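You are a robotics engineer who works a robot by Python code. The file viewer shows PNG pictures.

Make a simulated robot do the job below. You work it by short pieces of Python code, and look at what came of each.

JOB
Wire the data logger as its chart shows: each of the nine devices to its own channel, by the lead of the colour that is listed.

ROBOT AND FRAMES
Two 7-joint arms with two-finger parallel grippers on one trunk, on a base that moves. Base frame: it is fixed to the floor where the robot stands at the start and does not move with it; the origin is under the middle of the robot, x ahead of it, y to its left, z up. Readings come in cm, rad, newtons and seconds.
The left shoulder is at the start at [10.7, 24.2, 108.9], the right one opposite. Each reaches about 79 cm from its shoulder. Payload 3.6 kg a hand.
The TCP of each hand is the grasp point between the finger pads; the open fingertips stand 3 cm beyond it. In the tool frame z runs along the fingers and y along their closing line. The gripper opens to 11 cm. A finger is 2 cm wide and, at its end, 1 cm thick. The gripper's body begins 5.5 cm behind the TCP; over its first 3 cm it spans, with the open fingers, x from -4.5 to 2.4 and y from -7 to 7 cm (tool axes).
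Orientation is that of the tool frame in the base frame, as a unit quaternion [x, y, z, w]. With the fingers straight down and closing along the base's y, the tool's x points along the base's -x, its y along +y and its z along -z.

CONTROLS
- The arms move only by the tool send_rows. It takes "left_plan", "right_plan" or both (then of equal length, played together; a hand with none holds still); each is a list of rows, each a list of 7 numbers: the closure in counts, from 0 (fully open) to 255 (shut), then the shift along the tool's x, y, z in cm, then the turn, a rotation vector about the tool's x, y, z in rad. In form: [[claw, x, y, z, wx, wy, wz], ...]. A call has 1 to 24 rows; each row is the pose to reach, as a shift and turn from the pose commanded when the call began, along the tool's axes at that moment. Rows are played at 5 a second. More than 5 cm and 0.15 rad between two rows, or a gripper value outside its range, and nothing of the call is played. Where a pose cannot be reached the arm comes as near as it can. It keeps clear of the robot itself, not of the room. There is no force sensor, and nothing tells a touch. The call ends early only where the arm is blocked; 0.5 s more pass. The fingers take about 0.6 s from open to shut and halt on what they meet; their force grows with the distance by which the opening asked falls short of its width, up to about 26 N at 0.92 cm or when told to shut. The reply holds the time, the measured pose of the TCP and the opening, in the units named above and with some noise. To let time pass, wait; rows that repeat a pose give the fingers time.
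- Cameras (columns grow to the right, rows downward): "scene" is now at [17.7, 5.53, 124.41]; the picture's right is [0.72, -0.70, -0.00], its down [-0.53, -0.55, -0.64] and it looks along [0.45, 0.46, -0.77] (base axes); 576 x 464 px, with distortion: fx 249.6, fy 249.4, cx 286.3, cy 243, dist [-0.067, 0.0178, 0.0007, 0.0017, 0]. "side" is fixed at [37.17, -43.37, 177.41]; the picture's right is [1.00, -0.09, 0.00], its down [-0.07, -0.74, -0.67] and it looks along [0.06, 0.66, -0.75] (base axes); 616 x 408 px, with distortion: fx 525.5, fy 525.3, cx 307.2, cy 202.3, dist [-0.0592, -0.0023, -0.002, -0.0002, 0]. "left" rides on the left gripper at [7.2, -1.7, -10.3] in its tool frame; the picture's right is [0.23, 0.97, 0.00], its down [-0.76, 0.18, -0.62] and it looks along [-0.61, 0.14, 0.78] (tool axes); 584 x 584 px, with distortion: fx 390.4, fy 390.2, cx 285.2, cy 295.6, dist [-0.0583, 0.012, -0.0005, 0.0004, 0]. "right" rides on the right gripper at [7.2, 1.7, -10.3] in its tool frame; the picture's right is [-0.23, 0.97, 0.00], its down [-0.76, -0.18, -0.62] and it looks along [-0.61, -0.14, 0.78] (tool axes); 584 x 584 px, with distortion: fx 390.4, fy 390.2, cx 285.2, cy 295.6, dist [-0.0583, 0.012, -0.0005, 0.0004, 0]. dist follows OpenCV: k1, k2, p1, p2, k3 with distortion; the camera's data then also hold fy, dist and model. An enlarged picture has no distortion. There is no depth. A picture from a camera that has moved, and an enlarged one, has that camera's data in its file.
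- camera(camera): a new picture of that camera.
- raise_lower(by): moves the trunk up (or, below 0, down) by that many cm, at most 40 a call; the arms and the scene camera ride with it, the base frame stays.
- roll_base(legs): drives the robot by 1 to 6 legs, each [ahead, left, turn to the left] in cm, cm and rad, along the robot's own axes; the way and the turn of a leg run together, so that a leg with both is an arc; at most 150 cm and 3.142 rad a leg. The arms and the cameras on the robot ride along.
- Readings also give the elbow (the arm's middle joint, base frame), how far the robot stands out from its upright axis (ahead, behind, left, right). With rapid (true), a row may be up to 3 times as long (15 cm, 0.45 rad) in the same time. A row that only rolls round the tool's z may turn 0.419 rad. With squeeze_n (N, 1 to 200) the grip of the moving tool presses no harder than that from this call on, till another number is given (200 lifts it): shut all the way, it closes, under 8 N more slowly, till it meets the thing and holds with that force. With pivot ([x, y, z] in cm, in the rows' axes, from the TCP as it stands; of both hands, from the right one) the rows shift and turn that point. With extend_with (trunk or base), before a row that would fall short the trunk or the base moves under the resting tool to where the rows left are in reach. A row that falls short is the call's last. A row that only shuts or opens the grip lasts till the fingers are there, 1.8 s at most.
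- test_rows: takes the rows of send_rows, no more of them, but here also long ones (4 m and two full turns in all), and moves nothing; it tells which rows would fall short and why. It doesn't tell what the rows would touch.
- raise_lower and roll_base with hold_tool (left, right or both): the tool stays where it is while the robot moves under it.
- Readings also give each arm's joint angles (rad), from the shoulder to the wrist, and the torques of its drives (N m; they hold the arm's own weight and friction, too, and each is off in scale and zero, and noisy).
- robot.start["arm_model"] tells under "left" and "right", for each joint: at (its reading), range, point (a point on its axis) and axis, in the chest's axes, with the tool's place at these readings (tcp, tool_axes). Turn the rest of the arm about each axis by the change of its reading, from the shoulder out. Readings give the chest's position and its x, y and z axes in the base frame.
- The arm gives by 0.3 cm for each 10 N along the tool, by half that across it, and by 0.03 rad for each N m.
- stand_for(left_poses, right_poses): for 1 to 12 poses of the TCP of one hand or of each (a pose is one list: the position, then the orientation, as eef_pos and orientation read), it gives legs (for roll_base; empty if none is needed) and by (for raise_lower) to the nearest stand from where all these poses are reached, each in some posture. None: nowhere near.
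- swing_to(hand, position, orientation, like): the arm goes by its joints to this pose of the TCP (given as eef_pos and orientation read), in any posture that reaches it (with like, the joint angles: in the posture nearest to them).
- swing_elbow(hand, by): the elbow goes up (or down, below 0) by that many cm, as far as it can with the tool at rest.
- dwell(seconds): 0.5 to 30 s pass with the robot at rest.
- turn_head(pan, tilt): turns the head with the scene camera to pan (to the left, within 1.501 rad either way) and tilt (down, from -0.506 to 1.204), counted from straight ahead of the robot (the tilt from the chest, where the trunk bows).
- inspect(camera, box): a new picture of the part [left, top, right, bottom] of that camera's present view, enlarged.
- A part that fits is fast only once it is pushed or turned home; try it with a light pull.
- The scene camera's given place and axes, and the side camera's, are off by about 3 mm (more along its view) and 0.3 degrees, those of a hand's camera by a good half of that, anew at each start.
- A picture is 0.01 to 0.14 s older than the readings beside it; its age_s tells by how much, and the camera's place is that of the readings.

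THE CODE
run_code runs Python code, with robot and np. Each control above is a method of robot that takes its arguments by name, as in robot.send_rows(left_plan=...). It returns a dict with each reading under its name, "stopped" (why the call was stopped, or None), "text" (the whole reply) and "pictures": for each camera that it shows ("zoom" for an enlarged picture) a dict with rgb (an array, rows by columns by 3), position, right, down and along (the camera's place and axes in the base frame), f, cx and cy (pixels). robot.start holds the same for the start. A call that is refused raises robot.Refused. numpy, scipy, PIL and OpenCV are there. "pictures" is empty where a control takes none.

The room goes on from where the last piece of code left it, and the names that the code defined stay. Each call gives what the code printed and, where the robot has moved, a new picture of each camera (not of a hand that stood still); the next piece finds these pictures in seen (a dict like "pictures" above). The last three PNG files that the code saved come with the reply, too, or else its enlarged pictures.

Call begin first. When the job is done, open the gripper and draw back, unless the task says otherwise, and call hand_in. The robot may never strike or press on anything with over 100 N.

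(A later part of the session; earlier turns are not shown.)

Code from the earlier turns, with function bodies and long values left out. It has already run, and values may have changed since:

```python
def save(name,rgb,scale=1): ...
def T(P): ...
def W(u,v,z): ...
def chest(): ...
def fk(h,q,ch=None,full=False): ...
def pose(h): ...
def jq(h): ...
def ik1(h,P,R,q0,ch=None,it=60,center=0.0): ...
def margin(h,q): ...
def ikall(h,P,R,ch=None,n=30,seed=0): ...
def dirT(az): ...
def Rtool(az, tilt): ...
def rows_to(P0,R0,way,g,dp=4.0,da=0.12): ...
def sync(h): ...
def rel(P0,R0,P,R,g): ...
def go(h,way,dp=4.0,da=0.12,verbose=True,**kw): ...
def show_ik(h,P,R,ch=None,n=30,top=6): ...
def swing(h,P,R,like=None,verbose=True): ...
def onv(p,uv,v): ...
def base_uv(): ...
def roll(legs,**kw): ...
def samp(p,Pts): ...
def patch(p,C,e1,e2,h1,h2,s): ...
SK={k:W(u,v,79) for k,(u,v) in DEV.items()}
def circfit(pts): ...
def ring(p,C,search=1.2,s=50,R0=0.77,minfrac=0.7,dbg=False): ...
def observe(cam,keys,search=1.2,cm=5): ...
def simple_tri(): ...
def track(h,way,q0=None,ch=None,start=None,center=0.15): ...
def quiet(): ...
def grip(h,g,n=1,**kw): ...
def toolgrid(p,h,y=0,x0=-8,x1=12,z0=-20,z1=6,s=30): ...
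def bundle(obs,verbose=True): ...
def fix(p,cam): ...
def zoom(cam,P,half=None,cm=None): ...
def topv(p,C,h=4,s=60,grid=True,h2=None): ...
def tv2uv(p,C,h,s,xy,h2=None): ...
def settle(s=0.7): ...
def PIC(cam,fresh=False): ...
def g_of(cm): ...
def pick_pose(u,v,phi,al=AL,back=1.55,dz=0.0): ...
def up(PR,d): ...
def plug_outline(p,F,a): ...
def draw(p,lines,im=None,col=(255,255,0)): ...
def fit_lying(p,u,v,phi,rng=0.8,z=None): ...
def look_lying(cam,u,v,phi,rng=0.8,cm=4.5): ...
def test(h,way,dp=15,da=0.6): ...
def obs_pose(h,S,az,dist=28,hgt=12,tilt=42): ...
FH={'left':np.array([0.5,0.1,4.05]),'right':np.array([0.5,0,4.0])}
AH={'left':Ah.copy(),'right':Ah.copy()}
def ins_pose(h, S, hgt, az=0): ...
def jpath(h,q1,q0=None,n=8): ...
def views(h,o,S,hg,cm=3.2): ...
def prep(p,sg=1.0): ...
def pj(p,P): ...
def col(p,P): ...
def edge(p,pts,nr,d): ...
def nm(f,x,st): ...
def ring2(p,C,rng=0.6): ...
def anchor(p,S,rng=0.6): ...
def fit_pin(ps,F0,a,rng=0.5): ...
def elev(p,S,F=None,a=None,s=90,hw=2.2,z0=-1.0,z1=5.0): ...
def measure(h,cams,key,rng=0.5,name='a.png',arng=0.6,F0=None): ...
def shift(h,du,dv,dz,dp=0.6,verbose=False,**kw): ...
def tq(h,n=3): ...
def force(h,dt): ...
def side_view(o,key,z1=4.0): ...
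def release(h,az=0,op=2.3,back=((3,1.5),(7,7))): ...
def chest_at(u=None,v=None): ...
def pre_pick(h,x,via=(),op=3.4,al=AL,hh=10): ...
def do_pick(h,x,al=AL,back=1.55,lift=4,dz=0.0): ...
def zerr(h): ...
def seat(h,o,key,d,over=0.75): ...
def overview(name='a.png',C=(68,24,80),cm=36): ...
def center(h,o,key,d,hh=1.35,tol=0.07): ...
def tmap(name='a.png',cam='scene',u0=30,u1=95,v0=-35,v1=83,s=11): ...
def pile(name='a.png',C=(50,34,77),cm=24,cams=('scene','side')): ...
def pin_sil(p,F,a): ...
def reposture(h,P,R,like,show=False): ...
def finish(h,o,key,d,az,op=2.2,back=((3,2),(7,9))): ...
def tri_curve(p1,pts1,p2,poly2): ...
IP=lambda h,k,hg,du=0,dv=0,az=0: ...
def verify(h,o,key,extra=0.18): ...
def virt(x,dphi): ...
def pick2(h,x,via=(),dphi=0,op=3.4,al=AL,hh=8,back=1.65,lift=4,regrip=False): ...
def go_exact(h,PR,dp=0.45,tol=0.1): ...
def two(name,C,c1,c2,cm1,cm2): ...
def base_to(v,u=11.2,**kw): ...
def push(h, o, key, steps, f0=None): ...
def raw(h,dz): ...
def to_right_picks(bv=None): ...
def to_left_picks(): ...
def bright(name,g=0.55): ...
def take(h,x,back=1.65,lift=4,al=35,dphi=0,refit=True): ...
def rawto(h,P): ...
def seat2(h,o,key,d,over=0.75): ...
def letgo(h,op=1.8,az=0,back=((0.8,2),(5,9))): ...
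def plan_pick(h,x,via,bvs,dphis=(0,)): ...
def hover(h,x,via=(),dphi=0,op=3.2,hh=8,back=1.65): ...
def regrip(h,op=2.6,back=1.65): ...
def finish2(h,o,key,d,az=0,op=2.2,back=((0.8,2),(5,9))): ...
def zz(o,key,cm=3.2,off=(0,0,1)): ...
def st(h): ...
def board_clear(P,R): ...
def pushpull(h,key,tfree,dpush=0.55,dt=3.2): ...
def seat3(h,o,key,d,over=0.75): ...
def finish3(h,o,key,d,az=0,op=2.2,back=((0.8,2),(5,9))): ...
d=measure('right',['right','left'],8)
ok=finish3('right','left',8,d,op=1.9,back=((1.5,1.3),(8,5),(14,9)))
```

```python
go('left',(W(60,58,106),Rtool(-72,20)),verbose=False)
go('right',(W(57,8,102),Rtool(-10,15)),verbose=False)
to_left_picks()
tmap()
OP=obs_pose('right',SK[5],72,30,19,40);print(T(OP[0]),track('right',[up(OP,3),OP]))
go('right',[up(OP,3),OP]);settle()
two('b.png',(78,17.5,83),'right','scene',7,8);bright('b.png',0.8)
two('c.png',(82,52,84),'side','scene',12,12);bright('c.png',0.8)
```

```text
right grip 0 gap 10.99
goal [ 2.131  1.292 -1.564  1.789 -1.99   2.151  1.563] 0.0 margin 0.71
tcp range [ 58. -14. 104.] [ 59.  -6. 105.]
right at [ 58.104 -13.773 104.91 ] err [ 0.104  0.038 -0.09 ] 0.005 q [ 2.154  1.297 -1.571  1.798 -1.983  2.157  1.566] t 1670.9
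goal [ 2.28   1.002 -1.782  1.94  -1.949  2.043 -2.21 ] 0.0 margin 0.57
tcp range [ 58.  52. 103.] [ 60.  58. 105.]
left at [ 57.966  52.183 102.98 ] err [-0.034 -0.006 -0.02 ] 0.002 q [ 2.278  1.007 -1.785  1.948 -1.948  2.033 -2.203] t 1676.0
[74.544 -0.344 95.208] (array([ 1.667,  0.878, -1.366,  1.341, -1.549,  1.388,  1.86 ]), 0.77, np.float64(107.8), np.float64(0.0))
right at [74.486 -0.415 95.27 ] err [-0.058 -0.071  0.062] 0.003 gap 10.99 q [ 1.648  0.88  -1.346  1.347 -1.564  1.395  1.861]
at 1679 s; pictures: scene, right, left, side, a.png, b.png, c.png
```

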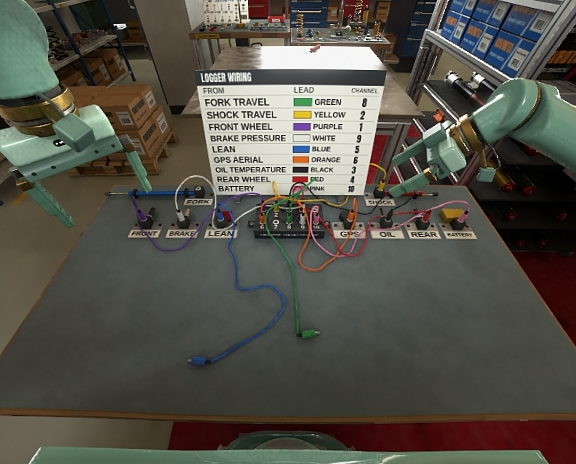

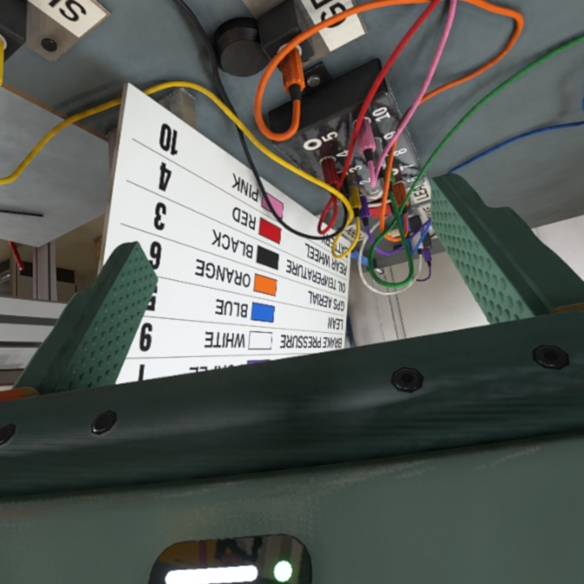

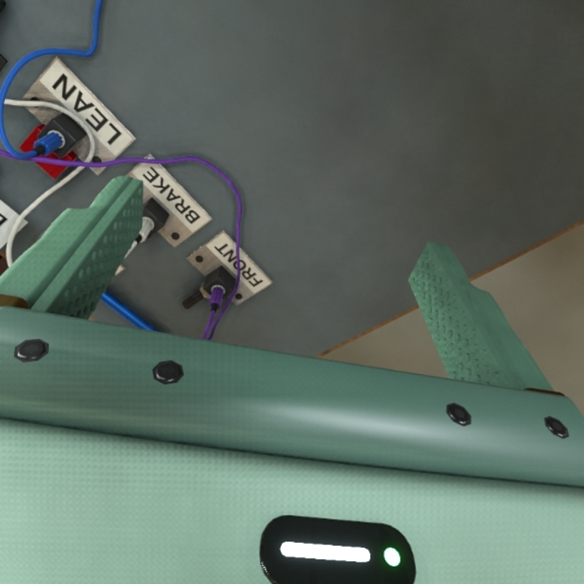

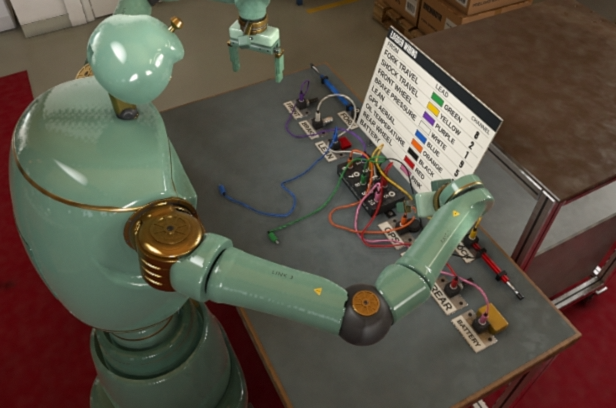

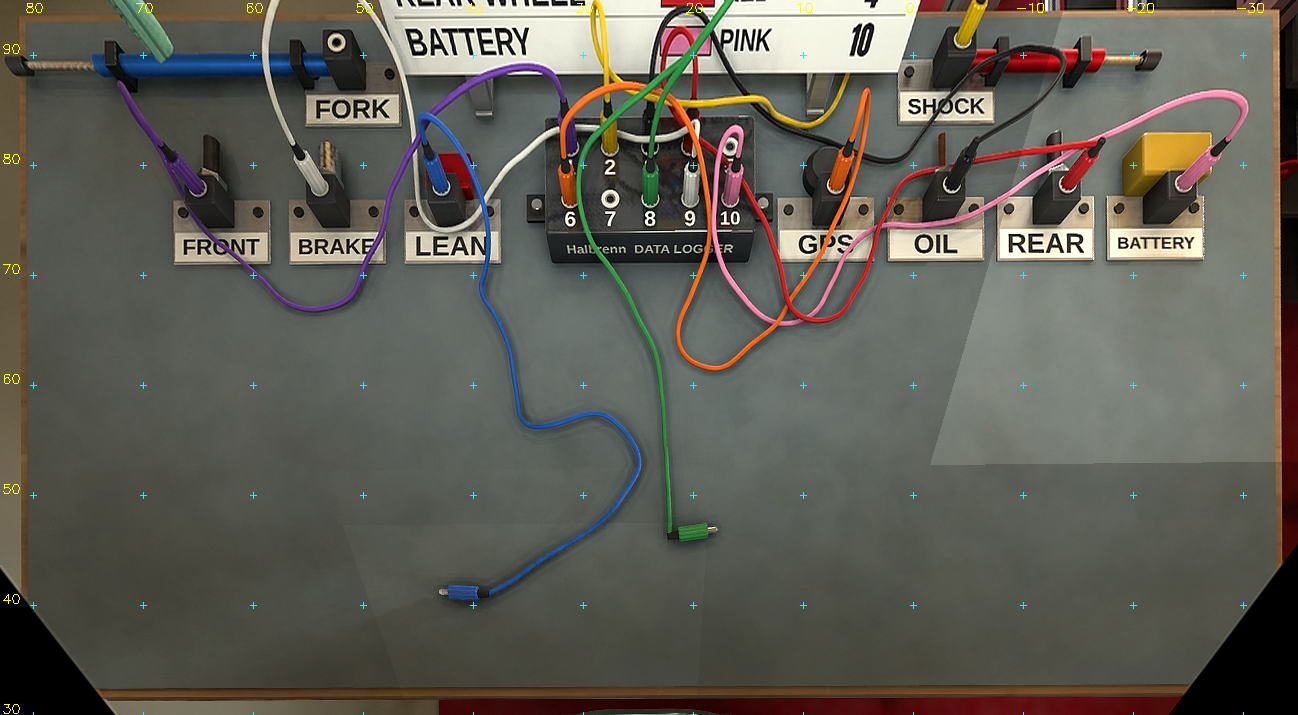

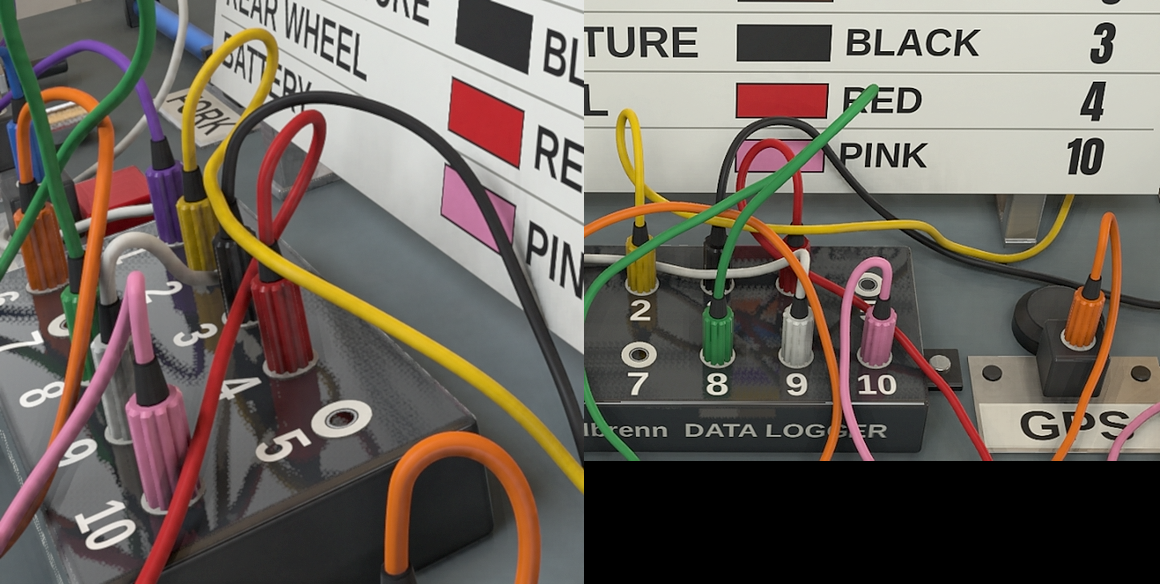

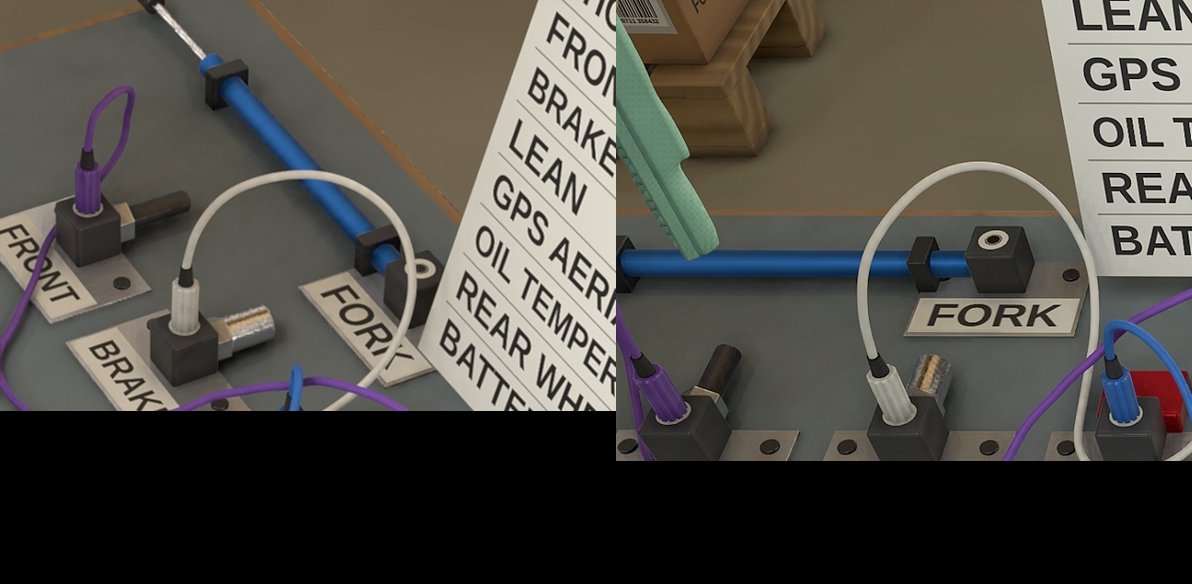

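```python
go('right',[(W(66,-8,103),Rtool(75,25)),(W(58,-16,105),Rtool(80,12))],verbose=False)
x,im=look_lying('scene',46.4,18.7,-83,1.0);save('a.png',im)
plan_pick('left',x,[(W(52,32,98),Rtool(80,-35))],(-3,2,8,14,24),(0,-10))
```

```text
scene plug [ 46.66  18.84 -81.42]
-3 0 [ 0.99  1.48 -1.5   2.1  -0.9   0.63 -1.86] (0.25, np.float64(106.3), np.float64(0.0))
-3 -10 [ 1.03  1.42 -1.47  2.02 -1.01  0.87 -1.95] (0.34, np.float64(105.1), np.float64(0.0))
2 0 [ 0.94  1.38 -1.45  2.19 -1.16  0.51 -1.51] (0.16, np.float64(103.9), np.float64(0.0))
2 -10 [ 1.    1.33 -1.43  2.1  -1.16  0.75 -1.7 ] (0.25, np.float64(103.0), np.float64(0.0))
8 0 [ 0.95  1.23 -1.45  2.25 -1.65  0.45 -0.96] (0.09, np.float64(100.5), np.float64(0.0))
8 -10 [ 0.99  1.18 -1.42  2.16 -1.43  0.65 -1.34] (0.18, np.float64(100.0), np.float64(0.0))
14 0 [ 0.92  1.04 -1.41  2.27 -2.13  0.53 -0.51] (0.06, np.float64(96.4), np.float64(0.0))
14 -10 [ 1.03  1.01 -1.46  2.18 -1.74  0.62 -0.96] (0.16, np.float64(97.1), np.float64(0.0))
24 0 [ 0.87  0.69 -1.37  2.2  -2.56  0.78 -0.23] (0.14, np.float64(89.8), np.float64(0.0))
24 -10 [ 1.08  0.69 -1.52  2.12 -2.18  0.66 -0.48] (0.22, np.float64(93.2), np.float64(0.0))
at 1682 s; pictures: scene, right, side, a.png
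```

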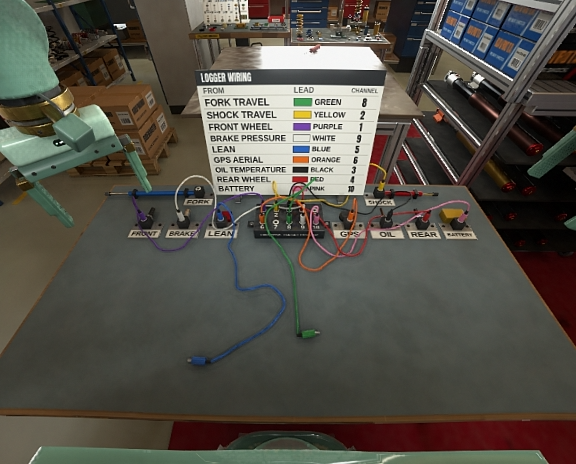

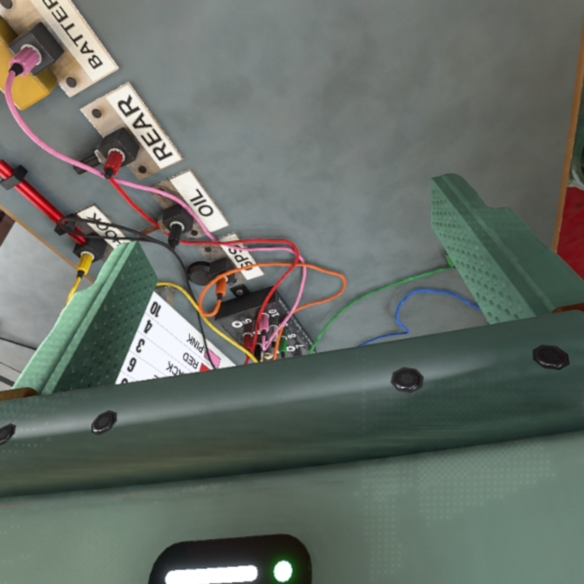

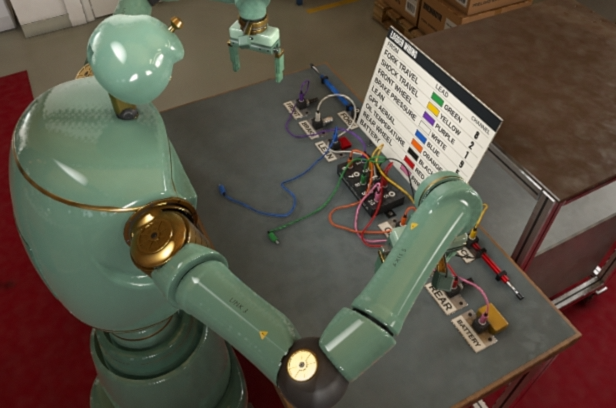

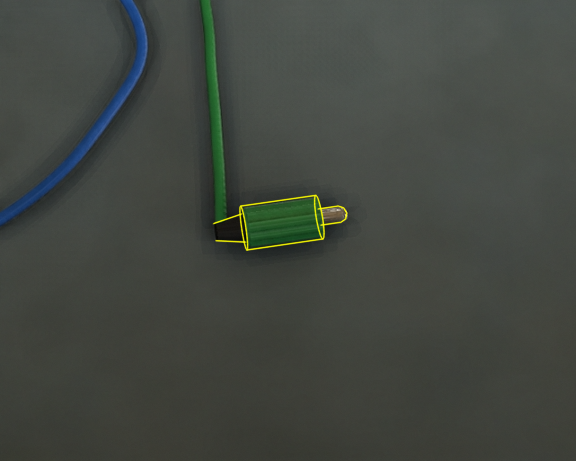

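```python
go('right',(W(58,-8,106),Rtool(80,12)),verbose=False)
base_to(2,u=6.5)
plan_pick('left',x,[(W(50,28,98),Rtool(80,-35))],(2,),(0,))
x=hover('left',x,[(W(50,28,98),Rtool(80,-35))],op=3.0)
if x is not None: PR=take('left',x)
```

```text
base (array([7.016, 1.988]), np.float64(0.006935746031829559)) t 1685.0
2 0 [ 0.98  1.28 -1.38  2.05 -1.17  0.62 -1.51] (0.31, np.float64(102.2), np.float64(0.0))
track (array([ 0.954,  1.28 , -1.347,  2.046, -1.185,  0.633, -1.504]), 0.31, np.float64(102.1), np.float64(0.0))
left grip 185 gap 3.04
left at [46.088 22.178 81.4  ] err [-0.045 -0.157  0.36 ] 0.005 gap 3.04 q [ 1.325  1.325 -1.714  2.11  -1.058  0.559 -1.511]
left plug [ 46.72  18.77 -81.49]
left plug [ 46.73  19.04 -80.43]
left exact err [ 0.04  0.08 -0.02]
left grip 255 gap 1.19
left at [46.292 22.56  82.54 ] err [0.067 0.019 0.3  ] 0.002 gap 1.19 q [ 1.335  1.346 -1.688  2.135 -1.093  0.571 -1.45 ]
at 1697 s; pictures: scene, right, left, side, a.png
```

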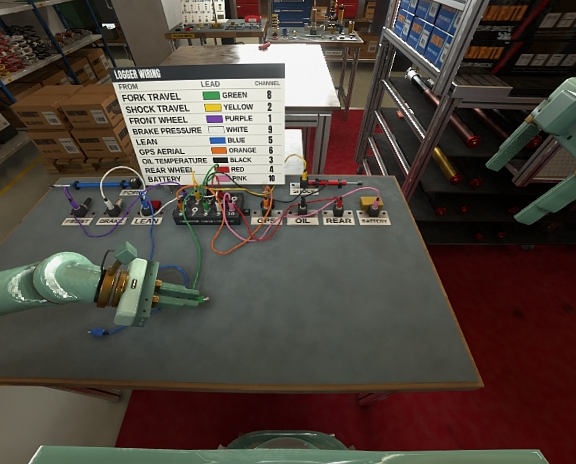

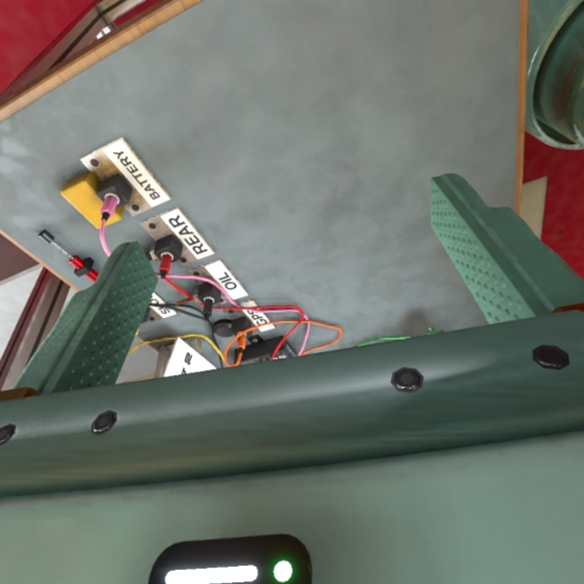

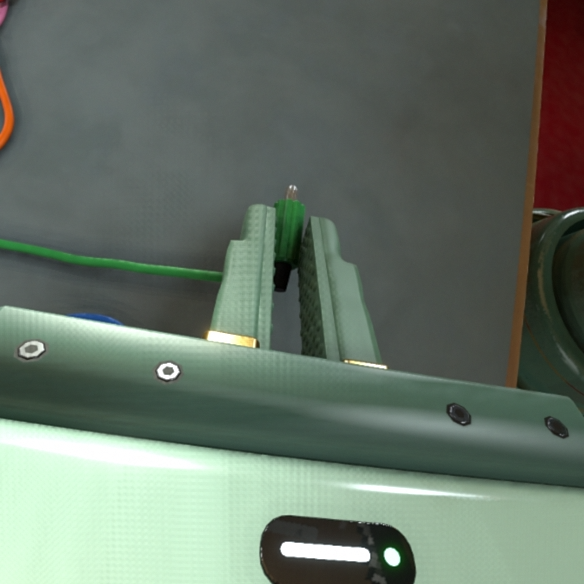

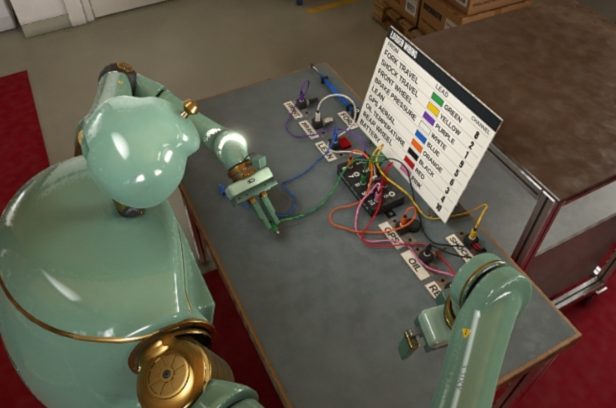

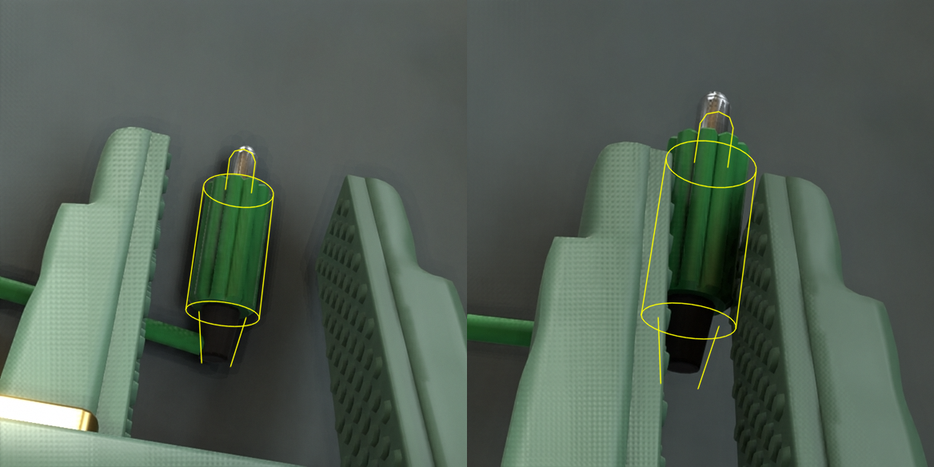

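```python
FH['left']=FH['left']+0.1*AH['left']
w=[(W(50,26,92),Rtool(92,-55)),(W(56,30,108),Rtool(88,-58)),(W(60,32,122),Rtool(85,-66))]
t=track('left',w);print(t)
if t[3]<0.3:
    go('left',w,dp=2)
    go('right',(W(52,-34,106),Rtool(80,12)),verbose=False)
    base_to(24,hold_tool='left')
    w=[(W(66,38,130),Rtool(88,-76))];t=track('left',w);print(t)
    if t[3]<0.3: go('left',w,dp=1.5)
    settle();two('a.png',(75,28,88),'side','scene',14,14);bright('a.png',0.8)
```

```text
(array([ 1.998,  0.948, -1.198,  1.111, -1.281,  2.152, -1.81 ]), 0.4, np.float64(106.5), np.float64(0.0))
left at [ 60.052  31.931 122.27 ] err [ 0.052 -0.069  0.27 ] 0.006 gap 1.19 q [ 2.079  0.96  -1.351  1.11  -1.175  2.107 -1.831]
base (array([10.565, 24.052]), np.float64(0.004935746031829558)) t 1708.9
(array([ 2.044,  0.704, -1.144,  1.232, -0.985,  1.557, -1.279]), 0.92, np.float64(116.9), np.float64(0.0))
left at [ 65.974  37.993 130.22 ] err [-0.026 -0.007  0.22 ] 0.001 gap 1.19 q [ 2.072  0.717 -1.201  1.237 -0.934  1.538 -1.299]
at 1712 s; pictures: scene, right, left, side, a.png
```

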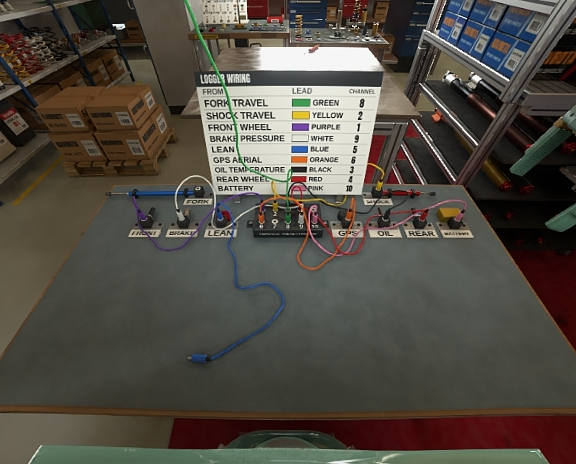

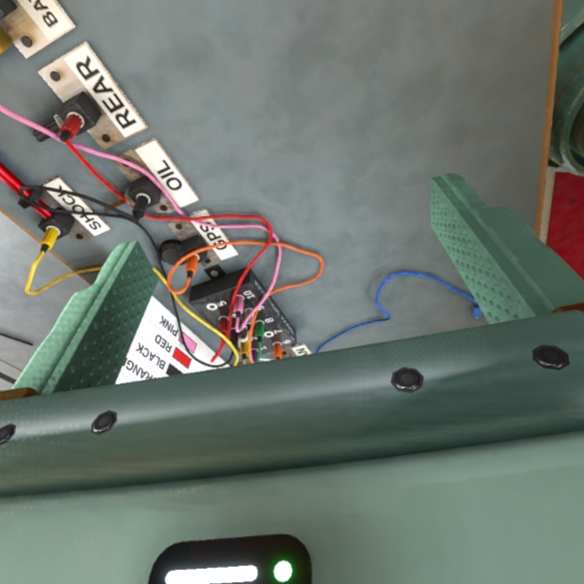

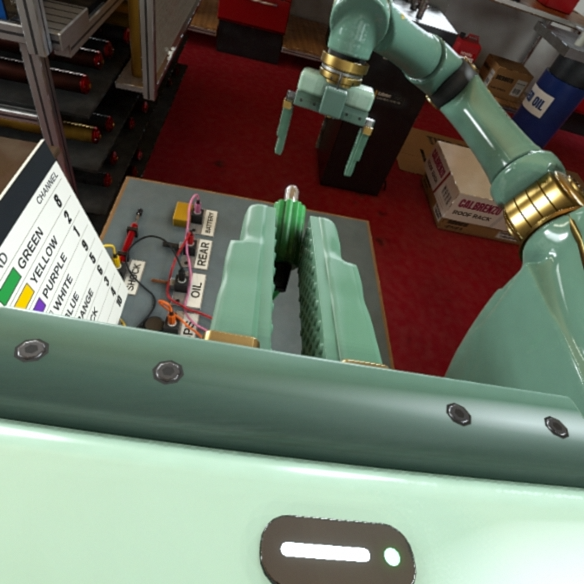

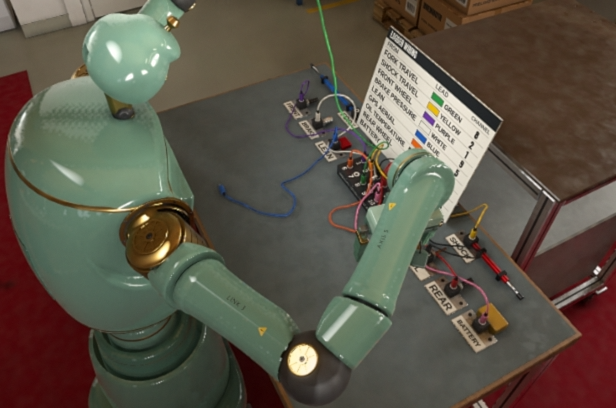

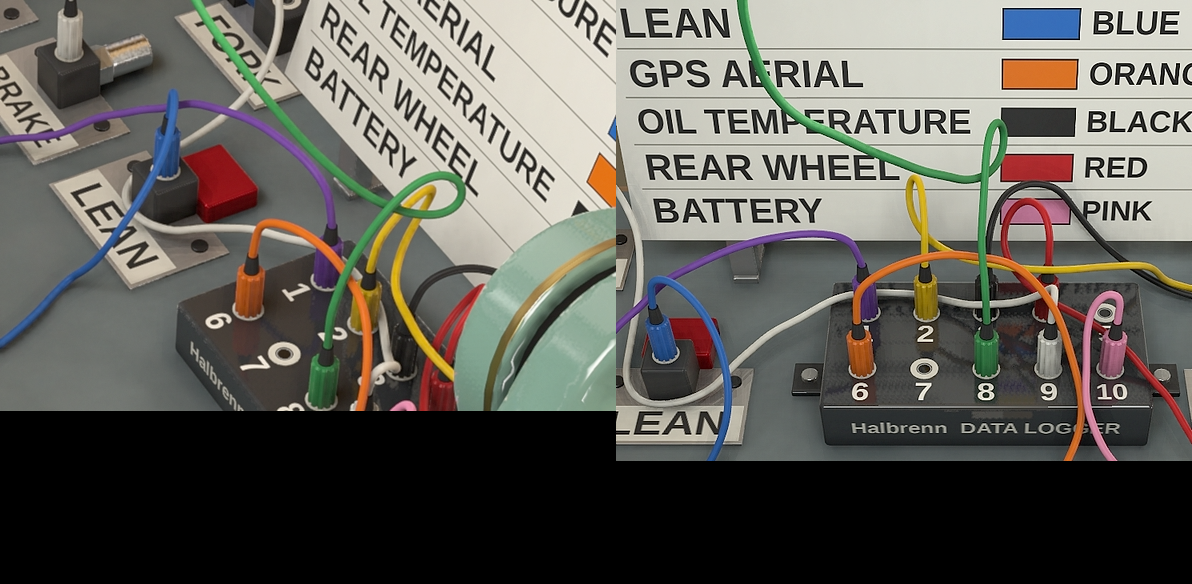

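```python
base_to(39,hold_tool='left')
AZ=-16
w=[(W(72,48,120),Rtool(98,-62)),(W(76,56,110),Rtool(95,-45)),(W(77,59,103),Rtool(60,-5)),(W(83,57,98),Rtool(10,35)),IP('left','FORK',11,dv=1.5,az=-12)]
t=track('left',w+[IP('left','FORK',0,az=AZ)]);print(t,[board_clear(*p)[0] for p in w],board_clear(*IP('left','FORK',0,az=AZ)))
OP=obs_pose('right',SK['FORK'],56,32,22,40);t2=track('right',[(W(64,20,106),Rtool(70,25)),up(OP,2),OP]);print(T(OP[0]),t2,board_clear(*OP))
if t[3]<0.3:
    go('left',w,dp=1.6)
    settle();two('a.png',(81,44,87),'side','scene',17,17);bright('a.png',0.8)
```

```text
base (array([11.528, 38.998]), np.float64(0.004935746031829558)) t 1715.0
(array([ 1.741,  0.251, -1.966,  0.922, -1.895,  0.769, -2.774]), 0.23, np.float64(107.6), np.float64(0.0)) [np.float64(20.3), np.float64(18.3), np.float64(13.8), np.float64(8.8), np.float64(5.3)] (np.float64(2.5), np.float64(85.7))
[78.377 33.638 97.568] (array([ 1.648,  0.452, -1.269,  1.345, -2.023,  1.265,  2.659]), 0.34, np.float64(107.0), np.float64(0.0)) (np.float64(7.5), np.float64(100.2))
left at [86.043 52.908 93.92 ] err [-0.184 -0.042  0.336] 0.003 gap 1.18 q [ 1.941  0.335 -1.915  1.073 -1.929  1.    -2.77 ]
at 1726 s; pictures: scene, right, left, side, a.png
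```

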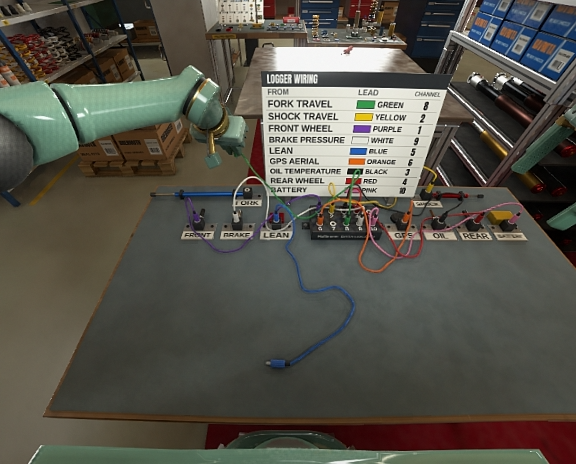

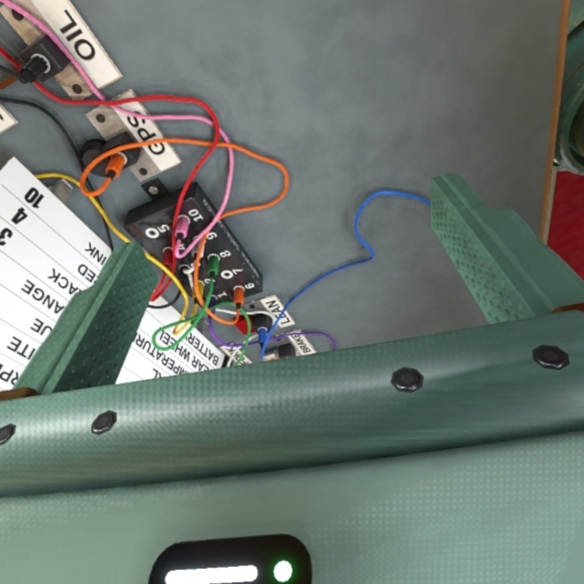

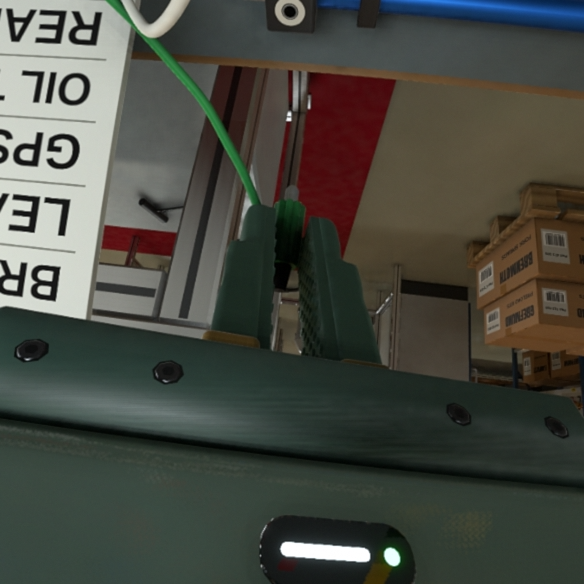

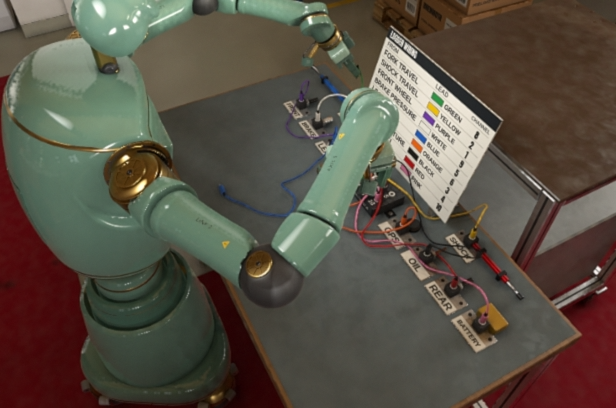

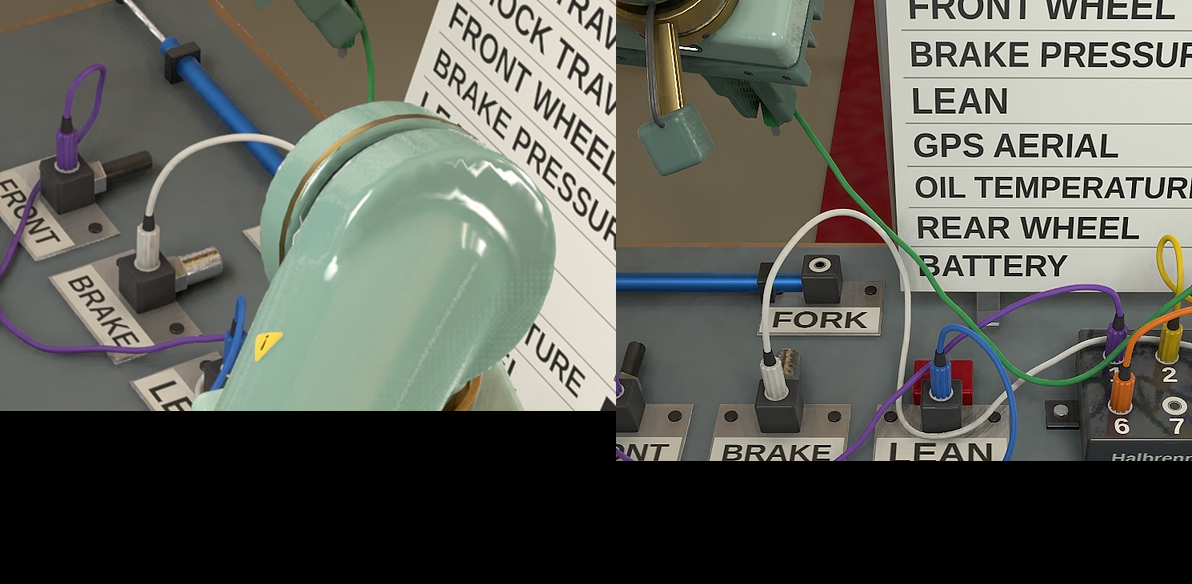

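```python
go('right',[(W(64,20,108),Rtool(70,25)),up(OP,3),OP],dp=3)
go('left',[IP('left','FORK',7,du=0.5,dv=0.6,az=AZ),IP('left','FORK',4.5,du=0.3,dv=0.2,az=AZ)],dp=0.7)
settle();two('a.png',(83,51,85),'right','scene',9,10);bright('a.png',0.8)
```

```text
right at [78.424 33.8   97.9  ] err [0.047 0.163 0.332] 0.002 gap 10.99 q [ 1.648  0.45  -1.269  1.346 -2.023  1.265  2.658]
left at [86.571 51.711 87.42 ] err [ 0.013 -0.066  0.336] 0.002 gap 1.18 q [ 1.805  0.291 -1.904  0.981 -1.923  0.873 -2.82 ]
at 1733 s; pictures: scene, right, left, side, a.png
```

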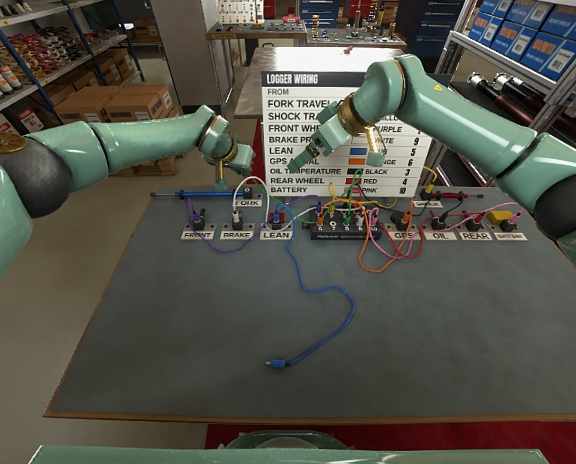

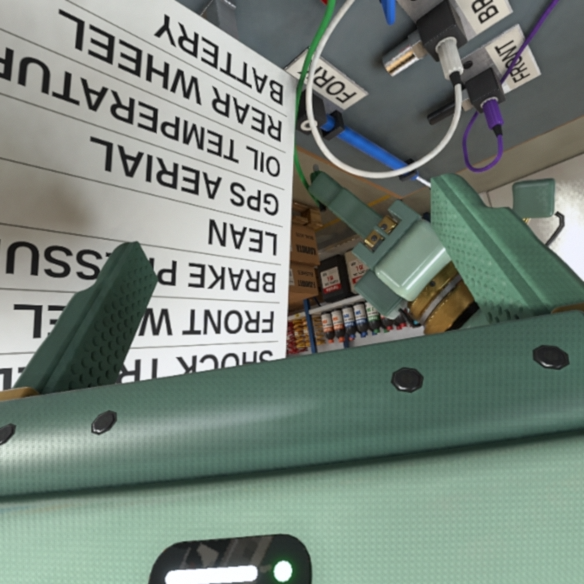

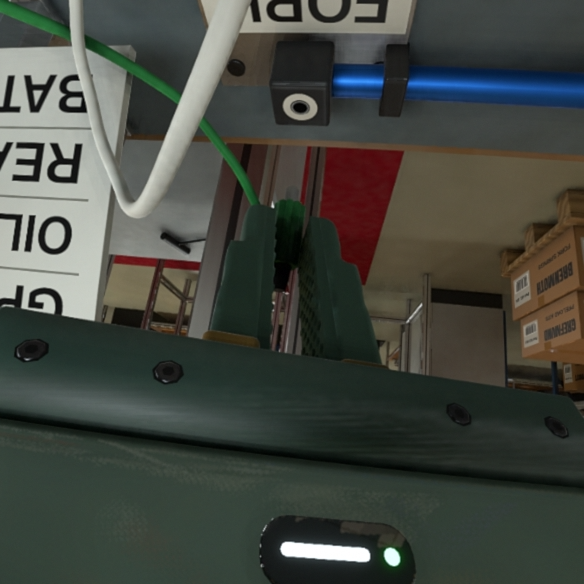

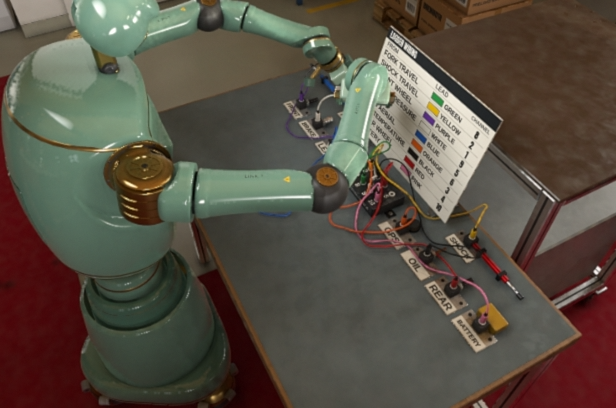

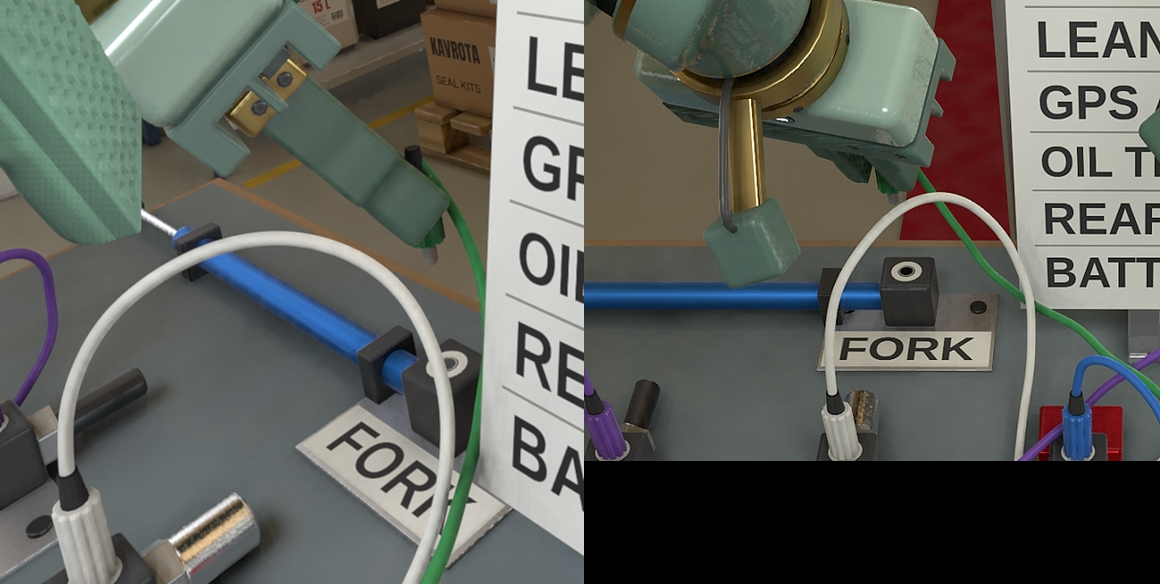

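```python
go('left',[IP('left','FORK',1.6,az=AZ)],dp=0.5)
d=measure('left',['left','right'],'FORK');bright('a.png',0.75)
two('b.png',(83,51,84),'right','scene',9,10);bright('b.png',0.8)
```

```text
left at [86.229 51.523 84.58 ] err [-0.03  -0.054  0.396] 0.002 gap 1.18 q [ 1.752  0.276 -1.913  0.962 -1.951  0.824 -2.782]
offset [-0.38 -0.07  2.19] score 1.25 model [-0.03 -0.06  2.02] anch [(array([-0.04,  0.13,  0.  ]), np.float64(1.004), np.float64(2.46)), (array([-0.1 , -0.11,  0.  ]), np.float64(1.008), np.float64(1.88))]
at 1735 s; pictures: scene, left, side, a.png, b.png
```

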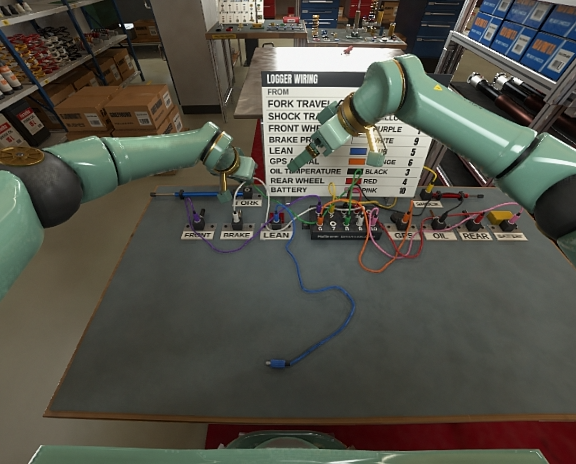

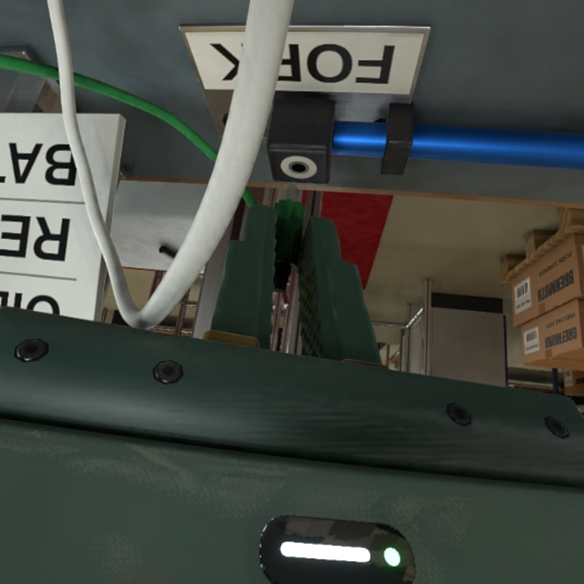

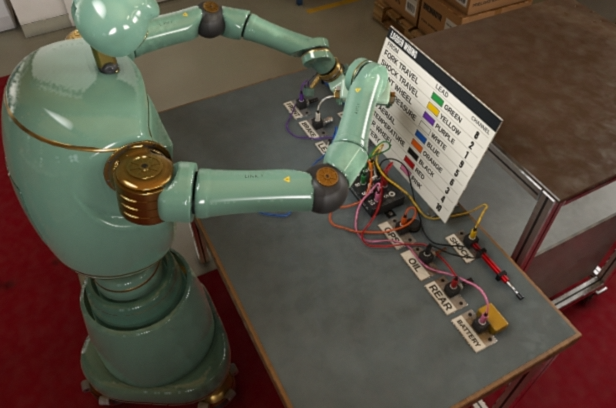

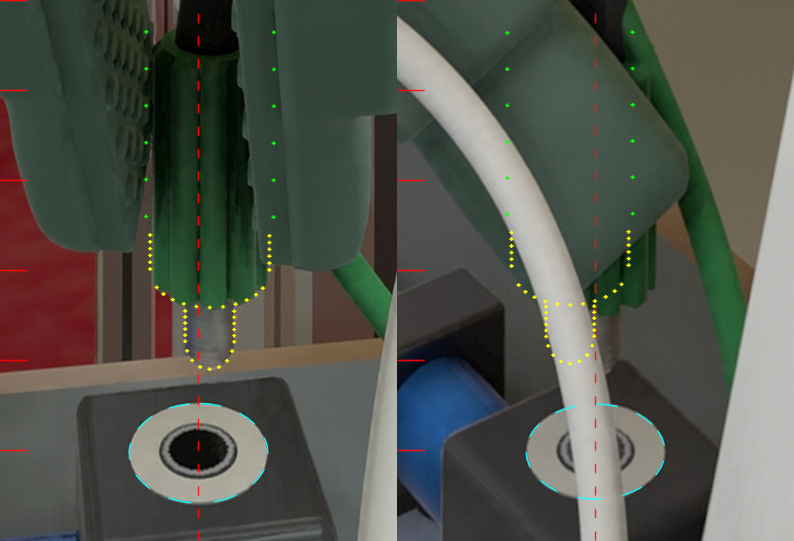

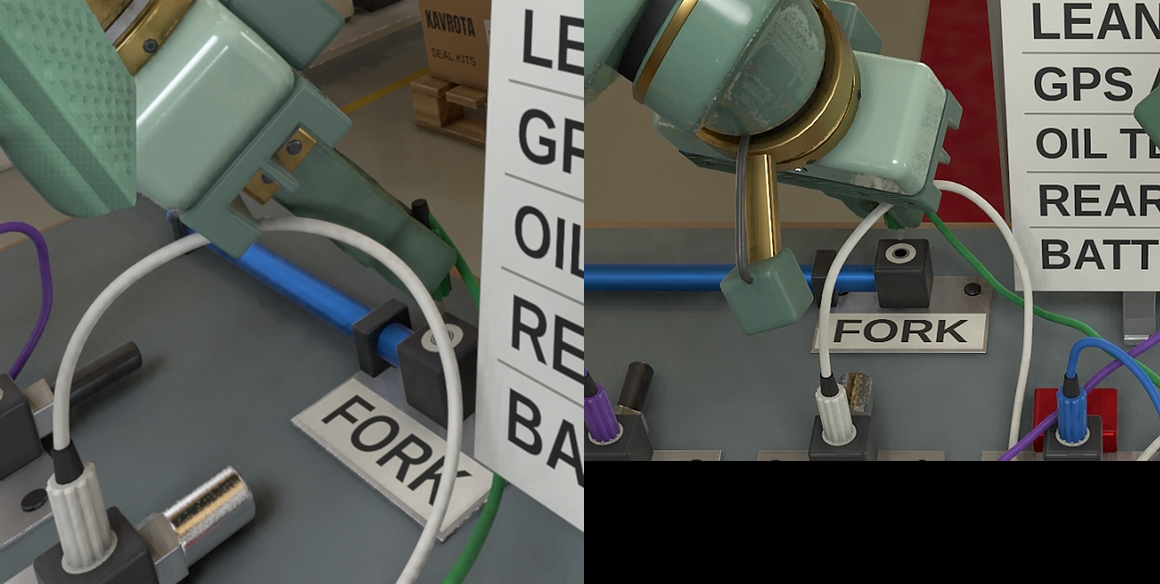

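```python
OP=obs_pose('right',SK['FORK'],45,34,22,38);t2=track('right',[OP]);print(T(OP[0]),t2)
if t2[3]<0.3:
    go('right',OP,dp=1.5)
    d=measure('left',['left','right'],'FORK');bright('a.png',0.75)
```

```text
[73.732 34.308 97.146] (array([ 1.49 ,  0.457, -1.087,  1.639, -2.468,  1.525,  2.976]), 0.03, np.float64(103.0), np.float64(0.0))
right at [73.856 34.18  97.35 ] err [ 0.124 -0.128  0.204] 0.006 gap 10.99 q [ 1.499  0.469 -1.108  1.642 -2.449  1.501  2.997]
offset [-0.08 -0.12  1.99] score 1.35 model [-0.03 -0.06  2.03] anch [(array([-0.05,  0.12,  0.  ]), np.float64(1.002), np.float64(2.38)), (array([-0.15, -0.02,  0.  ]), np.float64(1.007), np.float64(2.23))]
at 1737 s; pictures: scene, right, side, a.png
```

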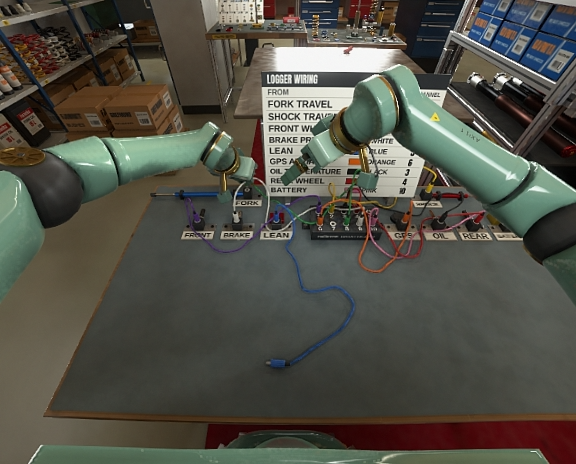

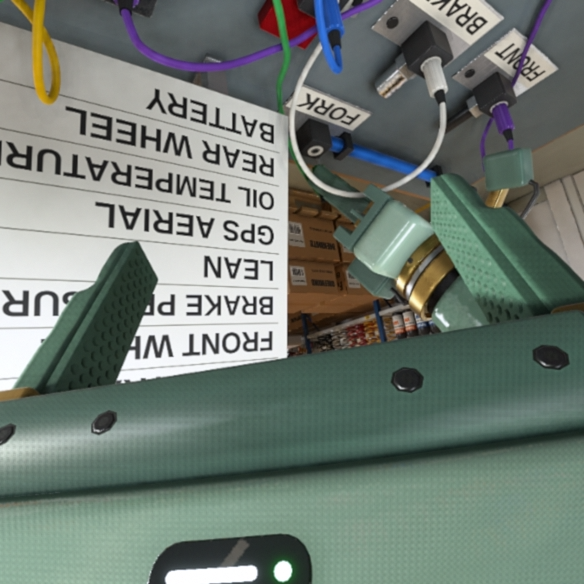

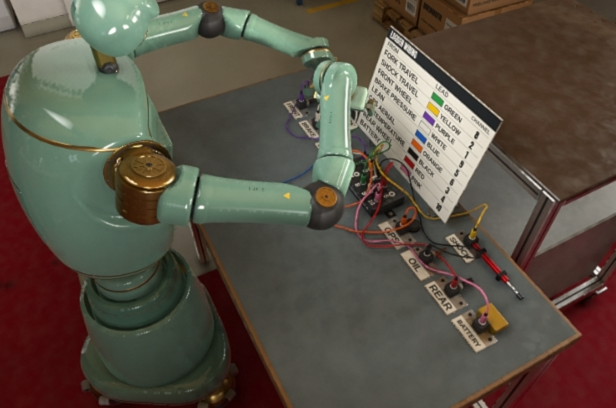

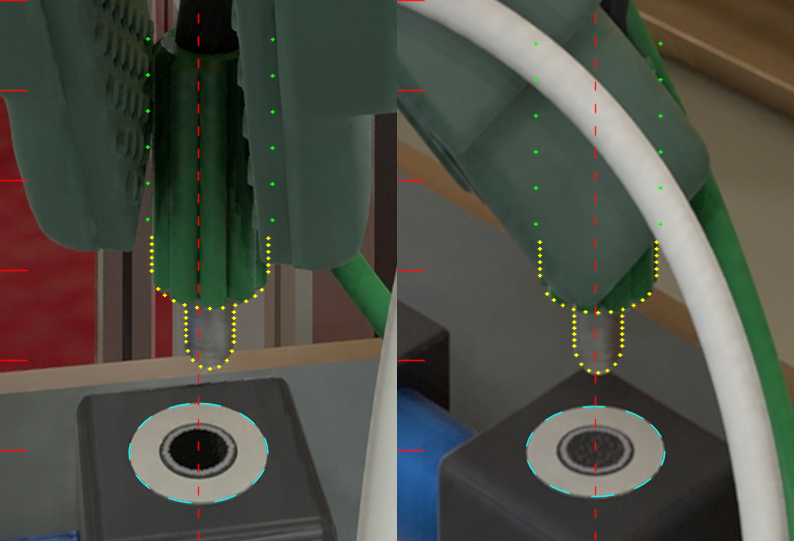

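```python
ok=finish3('left','right','FORK',d,az=AZ,op=2.3,back=((0.8,2),(2.5,9)));print(ok)
```

```text
offset [-0.03 -0.07  1.36] score 1.31 model [-0.13 -0.11  1.27] anch [(array([-0.11,  0.1 ,  0.  ]), np.float64(1.011), np.float64(2.05)), (array([-0.14, -0.02,  0.  ]), np.float64(1.004), np.float64(1.98))]
offset [0.03 0.03 1.37] score 1.32 model [-0.07 -0.12  1.45] anch [(array([-0.17,  0.07,  0.  ]), np.float64(1.013), np.float64(2.04)), (array([-0.13, -0.01,  0.  ]), np.float64(1.006), np.float64(1.94))]
 asked 0.40 face at 0.60 gap 1.18 dtorque -2.9
 asked -0.55 face at -0.22 gap 1.18 dtorque -5.3
 asked -0.75 face at -0.22 gap 1.18 dtorque -6.6
 asked 0.06 face at -0.20 gap 1.18 dtorque 0.3
 asked -0.75 face at -0.23 gap 1.18 dtorque -7.4
 asked -0.27 face at -0.21 gap 1.18 dtorque -2.4
SEATED
left grip 201 gap 2.4
left at [83.791 52.429 91.31 ] err [-0.156 -0.002  0.423] 0.004 gap 2.37 q [ 1.915  0.401 -1.93   1.22  -1.986  0.929 -2.705]
True
at 1752 s; pictures: scene, left, side, b.png, a.png
```

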